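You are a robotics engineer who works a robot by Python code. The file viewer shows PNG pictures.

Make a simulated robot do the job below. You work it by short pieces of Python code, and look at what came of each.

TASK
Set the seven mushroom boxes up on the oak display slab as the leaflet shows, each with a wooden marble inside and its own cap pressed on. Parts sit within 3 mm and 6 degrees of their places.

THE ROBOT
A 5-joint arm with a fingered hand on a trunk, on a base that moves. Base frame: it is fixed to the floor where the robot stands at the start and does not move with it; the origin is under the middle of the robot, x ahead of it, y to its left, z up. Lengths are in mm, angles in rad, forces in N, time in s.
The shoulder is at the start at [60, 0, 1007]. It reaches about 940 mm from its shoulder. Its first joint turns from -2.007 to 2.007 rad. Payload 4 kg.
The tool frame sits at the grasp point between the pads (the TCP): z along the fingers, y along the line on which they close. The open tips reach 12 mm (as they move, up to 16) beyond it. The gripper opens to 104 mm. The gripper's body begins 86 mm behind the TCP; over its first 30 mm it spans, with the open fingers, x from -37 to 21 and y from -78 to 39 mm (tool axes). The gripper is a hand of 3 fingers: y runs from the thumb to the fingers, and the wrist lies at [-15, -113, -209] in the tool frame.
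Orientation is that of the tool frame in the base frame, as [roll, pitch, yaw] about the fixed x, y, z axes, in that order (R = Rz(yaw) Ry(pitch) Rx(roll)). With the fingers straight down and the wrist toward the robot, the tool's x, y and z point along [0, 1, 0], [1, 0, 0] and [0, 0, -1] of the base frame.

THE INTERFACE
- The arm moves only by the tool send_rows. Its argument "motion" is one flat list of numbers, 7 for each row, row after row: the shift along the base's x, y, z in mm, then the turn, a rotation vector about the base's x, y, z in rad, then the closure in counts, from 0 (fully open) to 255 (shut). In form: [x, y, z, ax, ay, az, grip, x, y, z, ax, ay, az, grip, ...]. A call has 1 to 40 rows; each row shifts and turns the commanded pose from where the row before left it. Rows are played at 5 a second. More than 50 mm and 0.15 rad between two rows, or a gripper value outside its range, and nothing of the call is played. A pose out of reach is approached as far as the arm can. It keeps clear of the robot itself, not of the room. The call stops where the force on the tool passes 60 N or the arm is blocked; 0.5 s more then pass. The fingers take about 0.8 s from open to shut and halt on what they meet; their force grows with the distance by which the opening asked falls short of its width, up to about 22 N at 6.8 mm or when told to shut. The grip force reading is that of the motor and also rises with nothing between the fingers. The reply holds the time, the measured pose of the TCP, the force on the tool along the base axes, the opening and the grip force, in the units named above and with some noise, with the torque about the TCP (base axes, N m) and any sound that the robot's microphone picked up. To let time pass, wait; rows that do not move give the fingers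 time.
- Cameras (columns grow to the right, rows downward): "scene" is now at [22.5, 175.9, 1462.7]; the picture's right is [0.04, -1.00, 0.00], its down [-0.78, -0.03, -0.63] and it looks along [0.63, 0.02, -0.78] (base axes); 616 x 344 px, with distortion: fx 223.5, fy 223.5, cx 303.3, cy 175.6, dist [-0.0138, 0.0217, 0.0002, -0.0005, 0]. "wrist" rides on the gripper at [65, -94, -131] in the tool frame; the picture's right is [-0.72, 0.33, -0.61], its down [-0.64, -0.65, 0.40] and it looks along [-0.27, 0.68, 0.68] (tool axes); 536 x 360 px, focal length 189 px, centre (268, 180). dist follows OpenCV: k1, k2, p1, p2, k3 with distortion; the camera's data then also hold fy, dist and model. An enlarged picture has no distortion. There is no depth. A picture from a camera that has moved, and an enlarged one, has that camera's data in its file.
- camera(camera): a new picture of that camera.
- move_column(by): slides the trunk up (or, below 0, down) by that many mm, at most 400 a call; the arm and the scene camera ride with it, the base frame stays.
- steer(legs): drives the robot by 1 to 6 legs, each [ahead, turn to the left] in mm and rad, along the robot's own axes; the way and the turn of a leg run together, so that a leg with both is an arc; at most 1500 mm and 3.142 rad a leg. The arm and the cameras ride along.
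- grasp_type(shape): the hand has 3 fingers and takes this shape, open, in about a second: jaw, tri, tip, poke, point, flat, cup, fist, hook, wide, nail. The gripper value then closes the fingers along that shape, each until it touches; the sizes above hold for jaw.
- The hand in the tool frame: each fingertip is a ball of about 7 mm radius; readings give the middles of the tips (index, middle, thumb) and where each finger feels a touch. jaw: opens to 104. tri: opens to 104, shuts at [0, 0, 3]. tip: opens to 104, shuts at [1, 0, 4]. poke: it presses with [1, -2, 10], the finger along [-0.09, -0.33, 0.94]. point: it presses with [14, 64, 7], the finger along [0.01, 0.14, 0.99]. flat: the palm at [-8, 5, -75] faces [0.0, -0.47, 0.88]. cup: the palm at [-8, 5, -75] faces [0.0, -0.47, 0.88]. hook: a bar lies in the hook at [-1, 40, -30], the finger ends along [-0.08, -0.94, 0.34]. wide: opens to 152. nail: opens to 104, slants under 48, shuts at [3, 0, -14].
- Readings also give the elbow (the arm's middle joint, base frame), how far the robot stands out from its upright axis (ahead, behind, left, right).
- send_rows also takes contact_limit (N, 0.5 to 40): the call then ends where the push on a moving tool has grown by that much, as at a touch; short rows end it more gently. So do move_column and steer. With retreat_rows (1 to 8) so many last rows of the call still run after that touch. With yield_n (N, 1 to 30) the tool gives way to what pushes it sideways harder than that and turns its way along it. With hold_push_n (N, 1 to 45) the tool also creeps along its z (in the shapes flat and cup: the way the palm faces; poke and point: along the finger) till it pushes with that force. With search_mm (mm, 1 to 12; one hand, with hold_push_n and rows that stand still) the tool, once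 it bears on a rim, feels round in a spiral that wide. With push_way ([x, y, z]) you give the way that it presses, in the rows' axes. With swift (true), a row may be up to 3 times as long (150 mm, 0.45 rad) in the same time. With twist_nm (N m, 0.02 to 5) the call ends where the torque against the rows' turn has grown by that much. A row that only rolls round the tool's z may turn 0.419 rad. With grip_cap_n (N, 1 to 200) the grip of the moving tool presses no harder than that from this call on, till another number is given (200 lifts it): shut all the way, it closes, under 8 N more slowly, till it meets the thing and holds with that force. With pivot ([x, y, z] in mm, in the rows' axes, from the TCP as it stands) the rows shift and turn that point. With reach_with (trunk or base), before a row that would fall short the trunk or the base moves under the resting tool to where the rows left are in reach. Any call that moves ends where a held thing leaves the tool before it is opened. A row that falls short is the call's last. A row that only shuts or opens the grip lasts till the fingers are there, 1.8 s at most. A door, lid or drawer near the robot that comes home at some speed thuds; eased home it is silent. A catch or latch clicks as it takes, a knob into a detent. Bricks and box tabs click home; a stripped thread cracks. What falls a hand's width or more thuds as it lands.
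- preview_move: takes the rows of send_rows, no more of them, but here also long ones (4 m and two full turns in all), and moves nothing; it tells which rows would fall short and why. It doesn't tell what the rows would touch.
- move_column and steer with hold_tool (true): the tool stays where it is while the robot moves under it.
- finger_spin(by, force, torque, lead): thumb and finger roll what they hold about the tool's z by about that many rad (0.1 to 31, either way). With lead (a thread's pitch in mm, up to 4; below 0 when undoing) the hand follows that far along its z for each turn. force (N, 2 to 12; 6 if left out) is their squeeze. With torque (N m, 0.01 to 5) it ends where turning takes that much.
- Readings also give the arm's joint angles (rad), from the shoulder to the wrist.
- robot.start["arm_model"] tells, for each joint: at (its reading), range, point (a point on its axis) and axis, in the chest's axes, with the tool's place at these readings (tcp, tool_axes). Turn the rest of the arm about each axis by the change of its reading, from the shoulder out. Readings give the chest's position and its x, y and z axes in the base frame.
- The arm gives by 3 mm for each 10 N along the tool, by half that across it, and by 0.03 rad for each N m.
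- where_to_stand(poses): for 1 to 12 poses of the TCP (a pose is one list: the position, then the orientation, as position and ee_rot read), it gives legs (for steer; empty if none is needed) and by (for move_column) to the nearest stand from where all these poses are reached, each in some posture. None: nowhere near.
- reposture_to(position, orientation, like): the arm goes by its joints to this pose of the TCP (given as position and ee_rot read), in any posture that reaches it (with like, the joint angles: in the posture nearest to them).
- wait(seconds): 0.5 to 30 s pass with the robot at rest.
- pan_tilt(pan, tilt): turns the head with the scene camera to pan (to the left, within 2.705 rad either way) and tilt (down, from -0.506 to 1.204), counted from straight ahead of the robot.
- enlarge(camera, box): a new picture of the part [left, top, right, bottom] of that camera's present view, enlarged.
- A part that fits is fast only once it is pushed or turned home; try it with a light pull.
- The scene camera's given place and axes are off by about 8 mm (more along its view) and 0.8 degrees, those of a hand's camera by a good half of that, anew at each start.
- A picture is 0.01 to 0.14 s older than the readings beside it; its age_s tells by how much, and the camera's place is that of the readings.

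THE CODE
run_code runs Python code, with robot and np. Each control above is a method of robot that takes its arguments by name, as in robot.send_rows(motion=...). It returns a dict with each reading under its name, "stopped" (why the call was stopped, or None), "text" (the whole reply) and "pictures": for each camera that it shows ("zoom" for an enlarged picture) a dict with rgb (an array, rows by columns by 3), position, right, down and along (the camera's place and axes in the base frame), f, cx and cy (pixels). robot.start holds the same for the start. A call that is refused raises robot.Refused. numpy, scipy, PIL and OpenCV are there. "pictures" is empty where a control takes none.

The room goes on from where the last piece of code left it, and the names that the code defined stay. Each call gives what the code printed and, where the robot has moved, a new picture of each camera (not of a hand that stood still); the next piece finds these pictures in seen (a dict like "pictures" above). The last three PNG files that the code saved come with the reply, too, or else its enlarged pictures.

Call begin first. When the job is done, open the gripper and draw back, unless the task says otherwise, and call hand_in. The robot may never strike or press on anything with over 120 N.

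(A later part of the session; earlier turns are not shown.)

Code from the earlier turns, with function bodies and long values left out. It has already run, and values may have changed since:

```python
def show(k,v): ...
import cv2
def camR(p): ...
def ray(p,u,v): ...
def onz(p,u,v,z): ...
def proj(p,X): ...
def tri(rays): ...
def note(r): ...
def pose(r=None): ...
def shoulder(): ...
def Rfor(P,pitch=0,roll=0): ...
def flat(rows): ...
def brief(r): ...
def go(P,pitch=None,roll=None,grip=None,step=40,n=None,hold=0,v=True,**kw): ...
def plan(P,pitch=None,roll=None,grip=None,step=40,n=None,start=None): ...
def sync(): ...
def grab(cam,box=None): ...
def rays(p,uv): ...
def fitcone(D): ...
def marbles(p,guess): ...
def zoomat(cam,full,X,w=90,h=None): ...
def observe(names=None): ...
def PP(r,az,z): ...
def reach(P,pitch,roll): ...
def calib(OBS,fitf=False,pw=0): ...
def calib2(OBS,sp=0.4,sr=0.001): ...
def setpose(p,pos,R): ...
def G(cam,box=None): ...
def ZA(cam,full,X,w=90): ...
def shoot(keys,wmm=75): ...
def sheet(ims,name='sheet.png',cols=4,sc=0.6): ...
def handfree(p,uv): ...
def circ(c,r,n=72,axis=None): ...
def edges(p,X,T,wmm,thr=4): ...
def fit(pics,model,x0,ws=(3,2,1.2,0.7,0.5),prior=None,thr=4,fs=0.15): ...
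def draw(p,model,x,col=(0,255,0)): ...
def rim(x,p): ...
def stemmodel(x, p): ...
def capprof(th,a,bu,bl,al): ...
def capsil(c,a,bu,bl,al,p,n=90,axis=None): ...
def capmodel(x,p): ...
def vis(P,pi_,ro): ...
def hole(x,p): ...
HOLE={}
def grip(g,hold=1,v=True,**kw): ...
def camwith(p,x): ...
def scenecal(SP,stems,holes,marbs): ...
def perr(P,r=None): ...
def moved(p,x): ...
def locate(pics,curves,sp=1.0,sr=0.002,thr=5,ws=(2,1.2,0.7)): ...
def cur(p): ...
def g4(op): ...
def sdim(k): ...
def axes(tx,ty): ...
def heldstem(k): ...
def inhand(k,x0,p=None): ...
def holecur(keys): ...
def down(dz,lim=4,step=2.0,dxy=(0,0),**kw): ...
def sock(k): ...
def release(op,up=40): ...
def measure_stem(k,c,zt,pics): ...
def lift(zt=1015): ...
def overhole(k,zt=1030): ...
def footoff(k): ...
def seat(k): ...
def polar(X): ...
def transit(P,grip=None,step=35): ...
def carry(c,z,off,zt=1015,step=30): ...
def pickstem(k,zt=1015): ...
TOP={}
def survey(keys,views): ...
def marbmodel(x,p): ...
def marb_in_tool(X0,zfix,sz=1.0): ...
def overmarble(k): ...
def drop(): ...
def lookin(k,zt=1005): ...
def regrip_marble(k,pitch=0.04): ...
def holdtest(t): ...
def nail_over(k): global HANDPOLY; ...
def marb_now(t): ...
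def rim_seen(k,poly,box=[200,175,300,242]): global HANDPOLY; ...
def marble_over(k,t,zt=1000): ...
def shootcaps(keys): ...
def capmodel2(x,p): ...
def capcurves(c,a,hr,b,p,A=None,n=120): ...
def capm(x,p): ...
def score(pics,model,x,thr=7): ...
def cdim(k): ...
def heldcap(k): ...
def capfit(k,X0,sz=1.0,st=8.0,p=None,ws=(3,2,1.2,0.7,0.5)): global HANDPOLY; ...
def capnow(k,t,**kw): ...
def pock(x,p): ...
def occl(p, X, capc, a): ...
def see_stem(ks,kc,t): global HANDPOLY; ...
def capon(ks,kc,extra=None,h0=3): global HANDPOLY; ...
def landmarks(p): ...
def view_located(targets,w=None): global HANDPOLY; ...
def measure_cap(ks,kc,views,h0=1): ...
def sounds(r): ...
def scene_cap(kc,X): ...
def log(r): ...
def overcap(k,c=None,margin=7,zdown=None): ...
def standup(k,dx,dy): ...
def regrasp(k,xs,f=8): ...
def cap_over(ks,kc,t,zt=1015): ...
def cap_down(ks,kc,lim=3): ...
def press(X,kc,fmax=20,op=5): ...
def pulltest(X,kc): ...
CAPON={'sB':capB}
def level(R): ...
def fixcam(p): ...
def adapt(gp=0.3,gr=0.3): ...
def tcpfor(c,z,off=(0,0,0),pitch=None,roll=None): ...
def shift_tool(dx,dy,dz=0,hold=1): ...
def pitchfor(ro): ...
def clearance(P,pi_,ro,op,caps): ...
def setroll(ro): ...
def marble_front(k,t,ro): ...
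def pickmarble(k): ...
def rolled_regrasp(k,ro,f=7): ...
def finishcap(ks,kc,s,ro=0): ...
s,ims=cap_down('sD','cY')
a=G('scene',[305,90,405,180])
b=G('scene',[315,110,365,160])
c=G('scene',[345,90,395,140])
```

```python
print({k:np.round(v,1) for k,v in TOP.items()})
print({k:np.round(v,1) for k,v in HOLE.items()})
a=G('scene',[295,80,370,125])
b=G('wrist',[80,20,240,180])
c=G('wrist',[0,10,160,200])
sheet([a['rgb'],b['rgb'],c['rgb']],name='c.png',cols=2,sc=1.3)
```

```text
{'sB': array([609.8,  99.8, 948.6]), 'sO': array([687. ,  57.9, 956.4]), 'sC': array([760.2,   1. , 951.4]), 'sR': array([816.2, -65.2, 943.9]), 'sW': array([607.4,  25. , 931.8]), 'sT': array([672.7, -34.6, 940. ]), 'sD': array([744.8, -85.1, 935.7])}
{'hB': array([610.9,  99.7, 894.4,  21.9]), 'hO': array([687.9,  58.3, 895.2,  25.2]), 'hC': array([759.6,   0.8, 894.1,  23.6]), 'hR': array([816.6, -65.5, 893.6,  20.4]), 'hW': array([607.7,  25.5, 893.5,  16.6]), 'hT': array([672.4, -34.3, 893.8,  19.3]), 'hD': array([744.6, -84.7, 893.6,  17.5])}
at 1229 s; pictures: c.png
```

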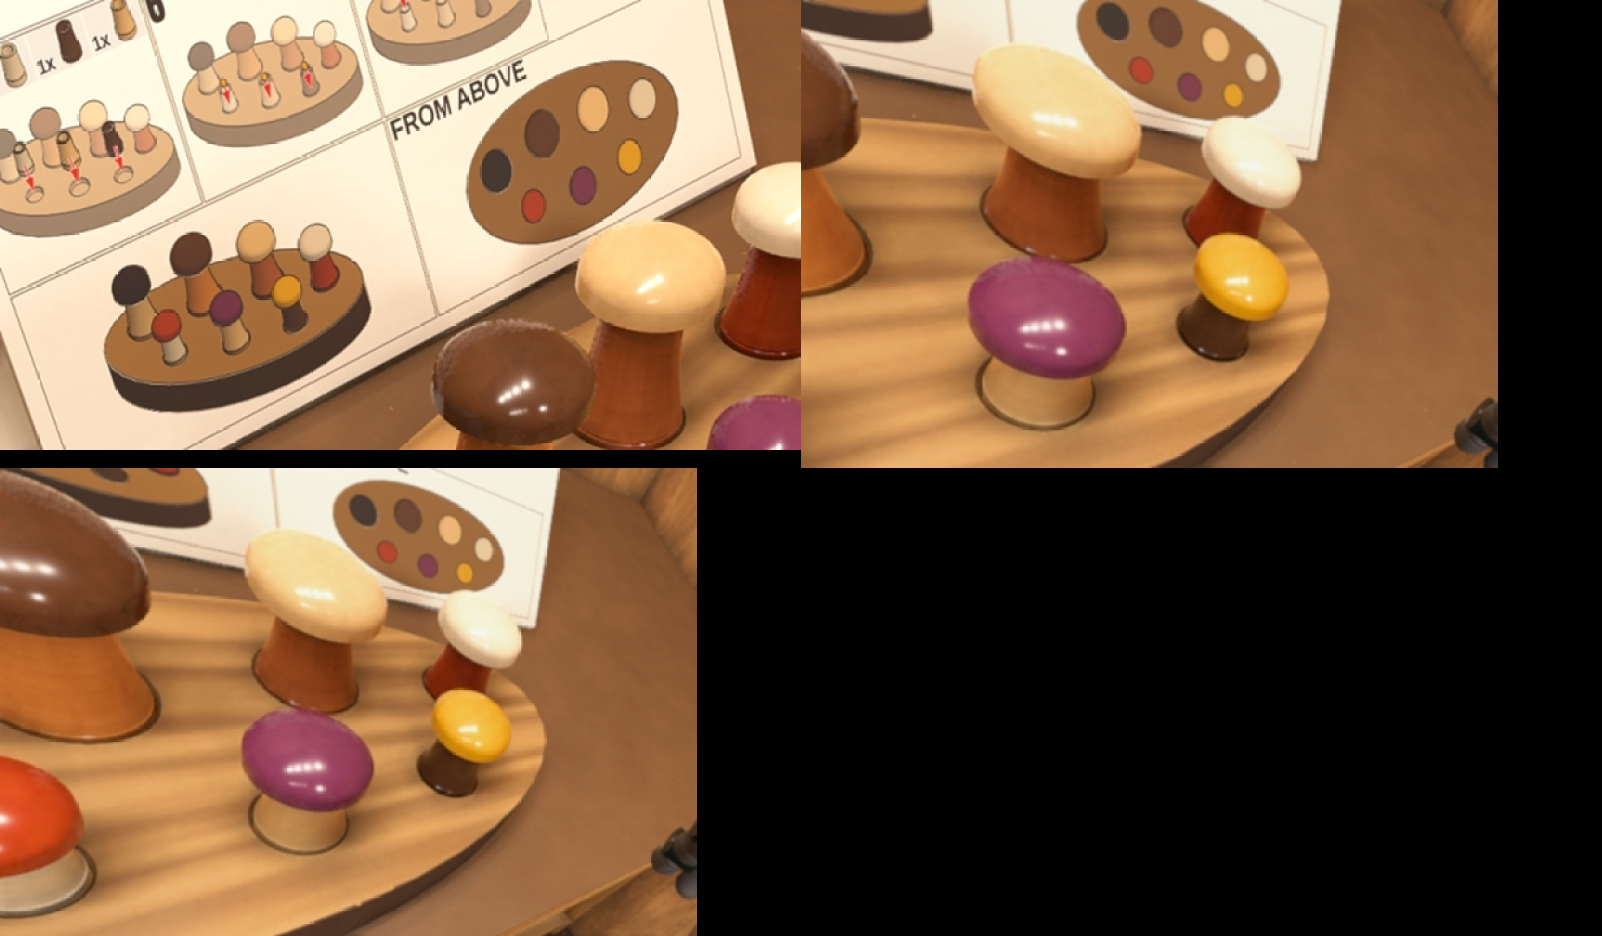

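```python
pairs=[('sD','cY'),('sR','cW'),('sC','cT'),('sT','cP'),('sO','cB'),('sW','cR'),('sB','cK')]
out=[]
for ks,kc in pairs:
    c=TOP[ks]; d=c[:2]-np.array([60,0]); r=np.hypot(*d); az=np.arctan2(d[1],d[0])
    print(ks,r,az)
print(PP(560,-0.3,1020))
```

```text
sD 690.0786746524955 -0.12361112045565079
sR 759.0031075056755 -0.08606540873574822
sC 700.1922665633665 0.00139114055248284
sT 613.7255822110848 -0.05646694780815683
sO 629.7089940708673 0.09203955051051232
sW 547.9543755471037 0.04560358693220697
sB 558.8140733356395 0.17960917748085684
[ 594.99 -165.99 1020.  ]
at 1229 s; pictures: none, as the robot has not moved
```

```python
out=[]; FIN={}
for ks,kc in pairs:
    c=TOP[ks]; r,az=polar(c)
    transit(PP(min(r-25,720),az-35/r,1025))
    try:
        x,pics,dr=capon(ks,kc,h0=1)
        FIN[ks]=x; out.append(dr)
        print('   from socket',np.round(x[:2]-HOLE['h'+ks[1]][:2],1))
    except Exception as e: print(ks,e)
sheet([cv2.resize(d,(400,int(400*d.shape[0]/d.shape[1]))) for dr in out for d in dr],name='d.png',cols=4,sc=1)
```

```text
cY off [0.75 0.26 1.19] tilt [-0.3  -0.47] (0.07, 181)
   from socket [ 0.9 -0.1]
cW off [-0.4  -0.16  1.42] tilt [-0.15 -0.59] (0.04, 200)
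   from socket [-0.8  0.1]
cT off [-0.8   0.05  1.88] tilt [ 0.8  -1.53] (0.07, 164)
   from socket [-0.2  0.2]
cP off [-0.4   0.21  1.21] tilt [0.12 0.01] (0.05, 181)
   from socket [-0.1 -0.2]
cB off [-0.87  1.62  1.68] tilt [1.48 0.75] (0.08, 141)
   from socket [-1.7  1.2]
cR off [0.35 1.61 1.54] tilt [ 1.79 -0.04] (0.11, 154)
   from socket [0.1 1.1]
cK off [0.27 0.46 0.92] tilt [1.4  1.07] (0.07, 133)
   from socket [-0.8  0.6]
at 1238 s; pictures: scene, wrist, d.png
```

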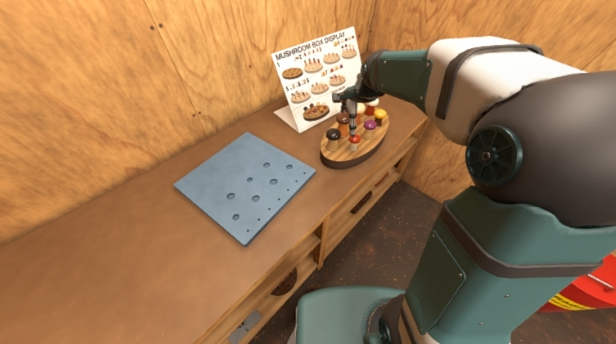

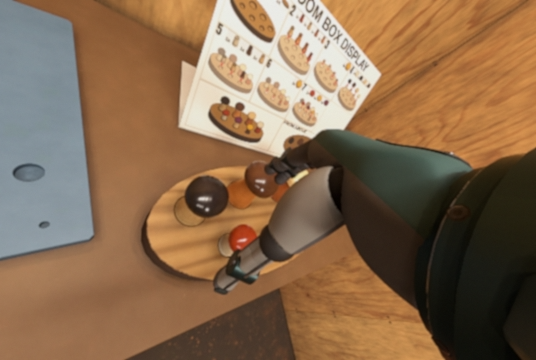

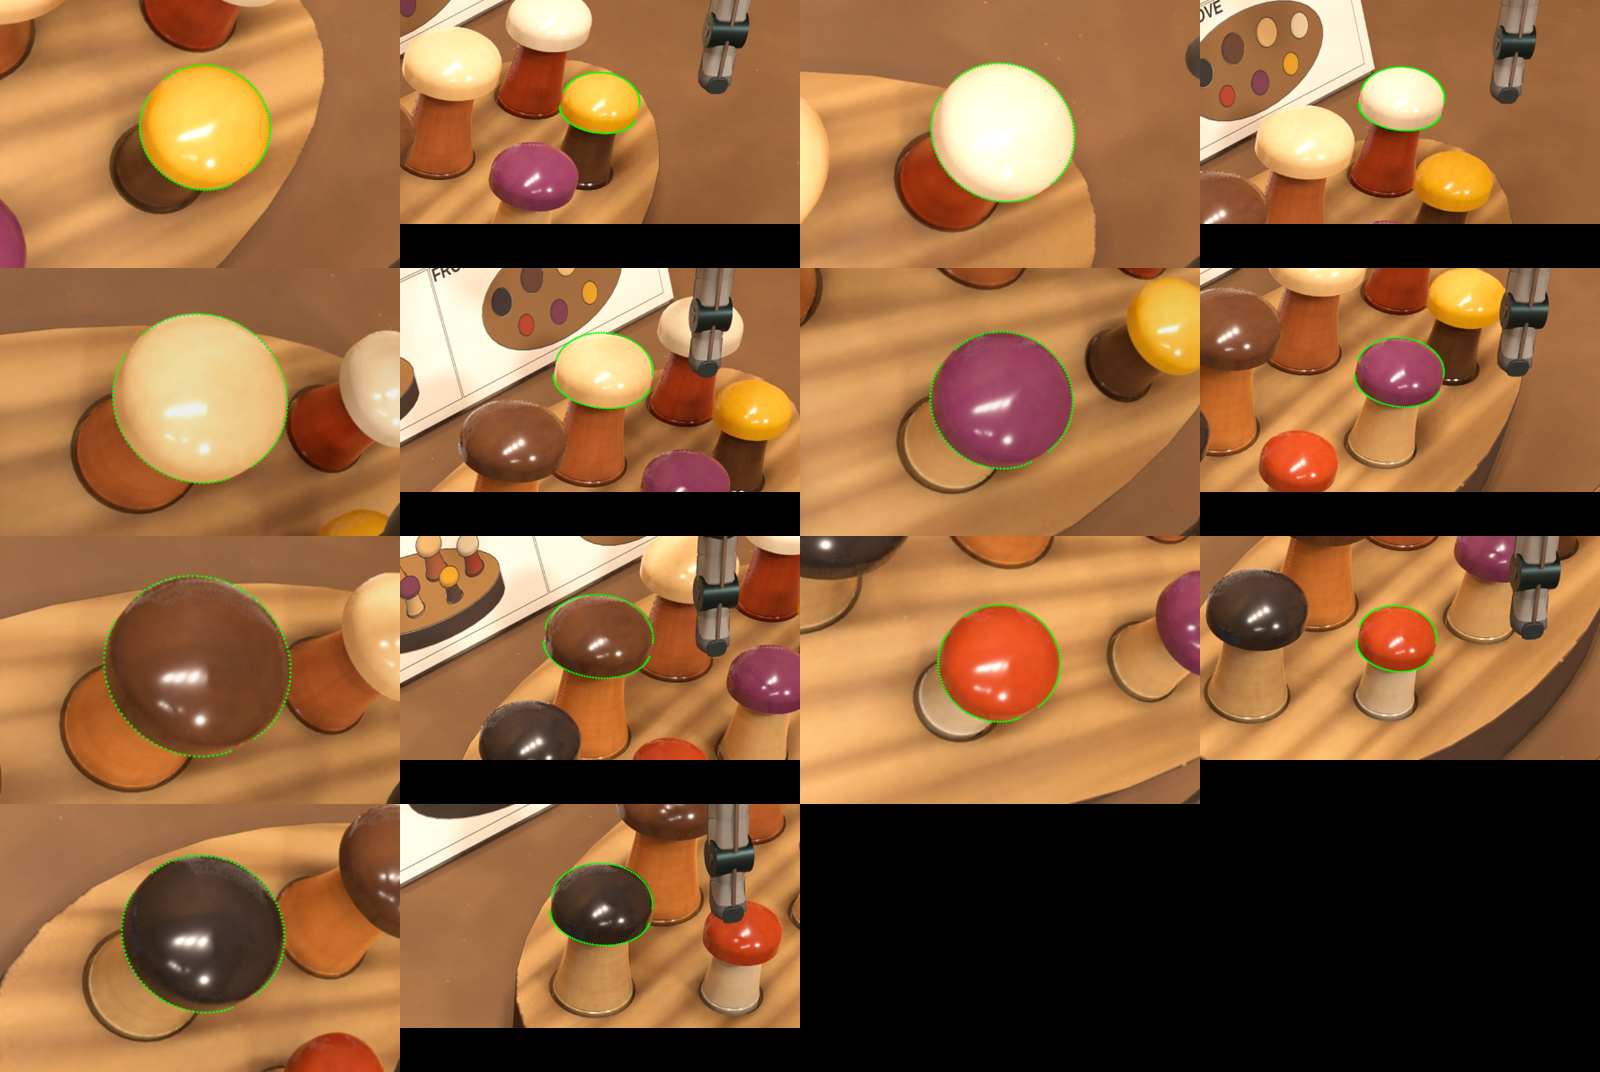

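```python
transit(PP(540,-0.1,1035))
transit(PP(450,-0.45,1030))
grip(0,2)
r=robot.wait(seconds=2); print(r['text'][:600])
a=G('scene',[305,90,405,180])
```

```text
0 open 102.5 gf 0.0 [[8.2, 60.1, 3.4], [-8.8, 58.1, 4.0], [0.1, -60.0, 1.9]] None [-0.4, -0.7, -0.2]
t: 1243.4
position: [466.7, -198.7, 1029.2]
ee_rot: [3.14, 0.004, 1.09]
wrist_force: [0.1, 0.5, 0.4]
mean force: [-0.08, -0.03, -0.12]
wrist_torque: [0.02, 0.06, 0.03]
opening: 102.5
grip_force: 0.1
shape: tri
fingertips: [[8.2, 60.1, 3.4], [-8.8, 58.1, 4.0], [0.1, -60.0, 1.9]]
joint angles: [0.487, -0.113, 0.0, 2.1, 0.0, 0.508, -0.007]
elbow: [59.2, -0.2, 1344.7]
trunk travel left (down, up): [-518.0, 472.0]
robot x, y, heading: [0.0, -0.9, -0.002]
stands out: [534.0, 286.0, 326.0, 326.0]
chest position: [-0.5, -0.5, 1005.0]
chest axes: [[1.0, 0.0, 0.0], [0.0, 1.0, 0.0], [0.0, 0.0, 1.0]]
head
at 1243 s; pictures: scene, wrist, 2166_zoom.png
```

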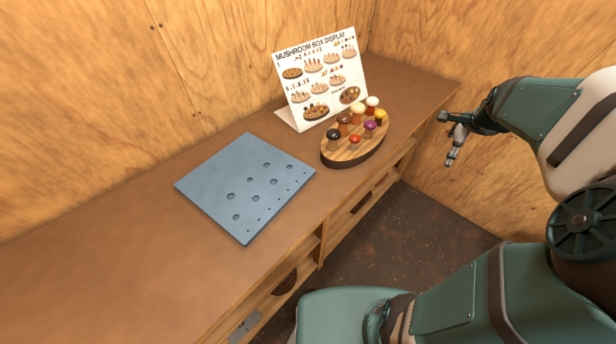

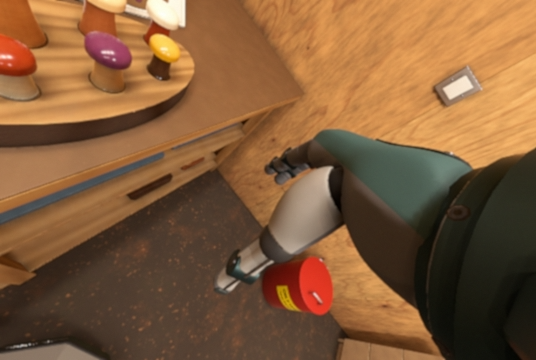

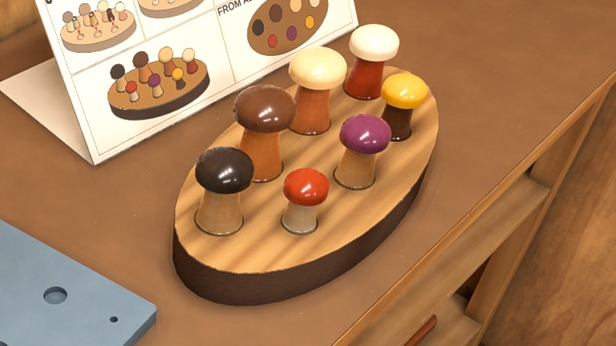

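Request:
hand_in()

```text
Handed in.
```

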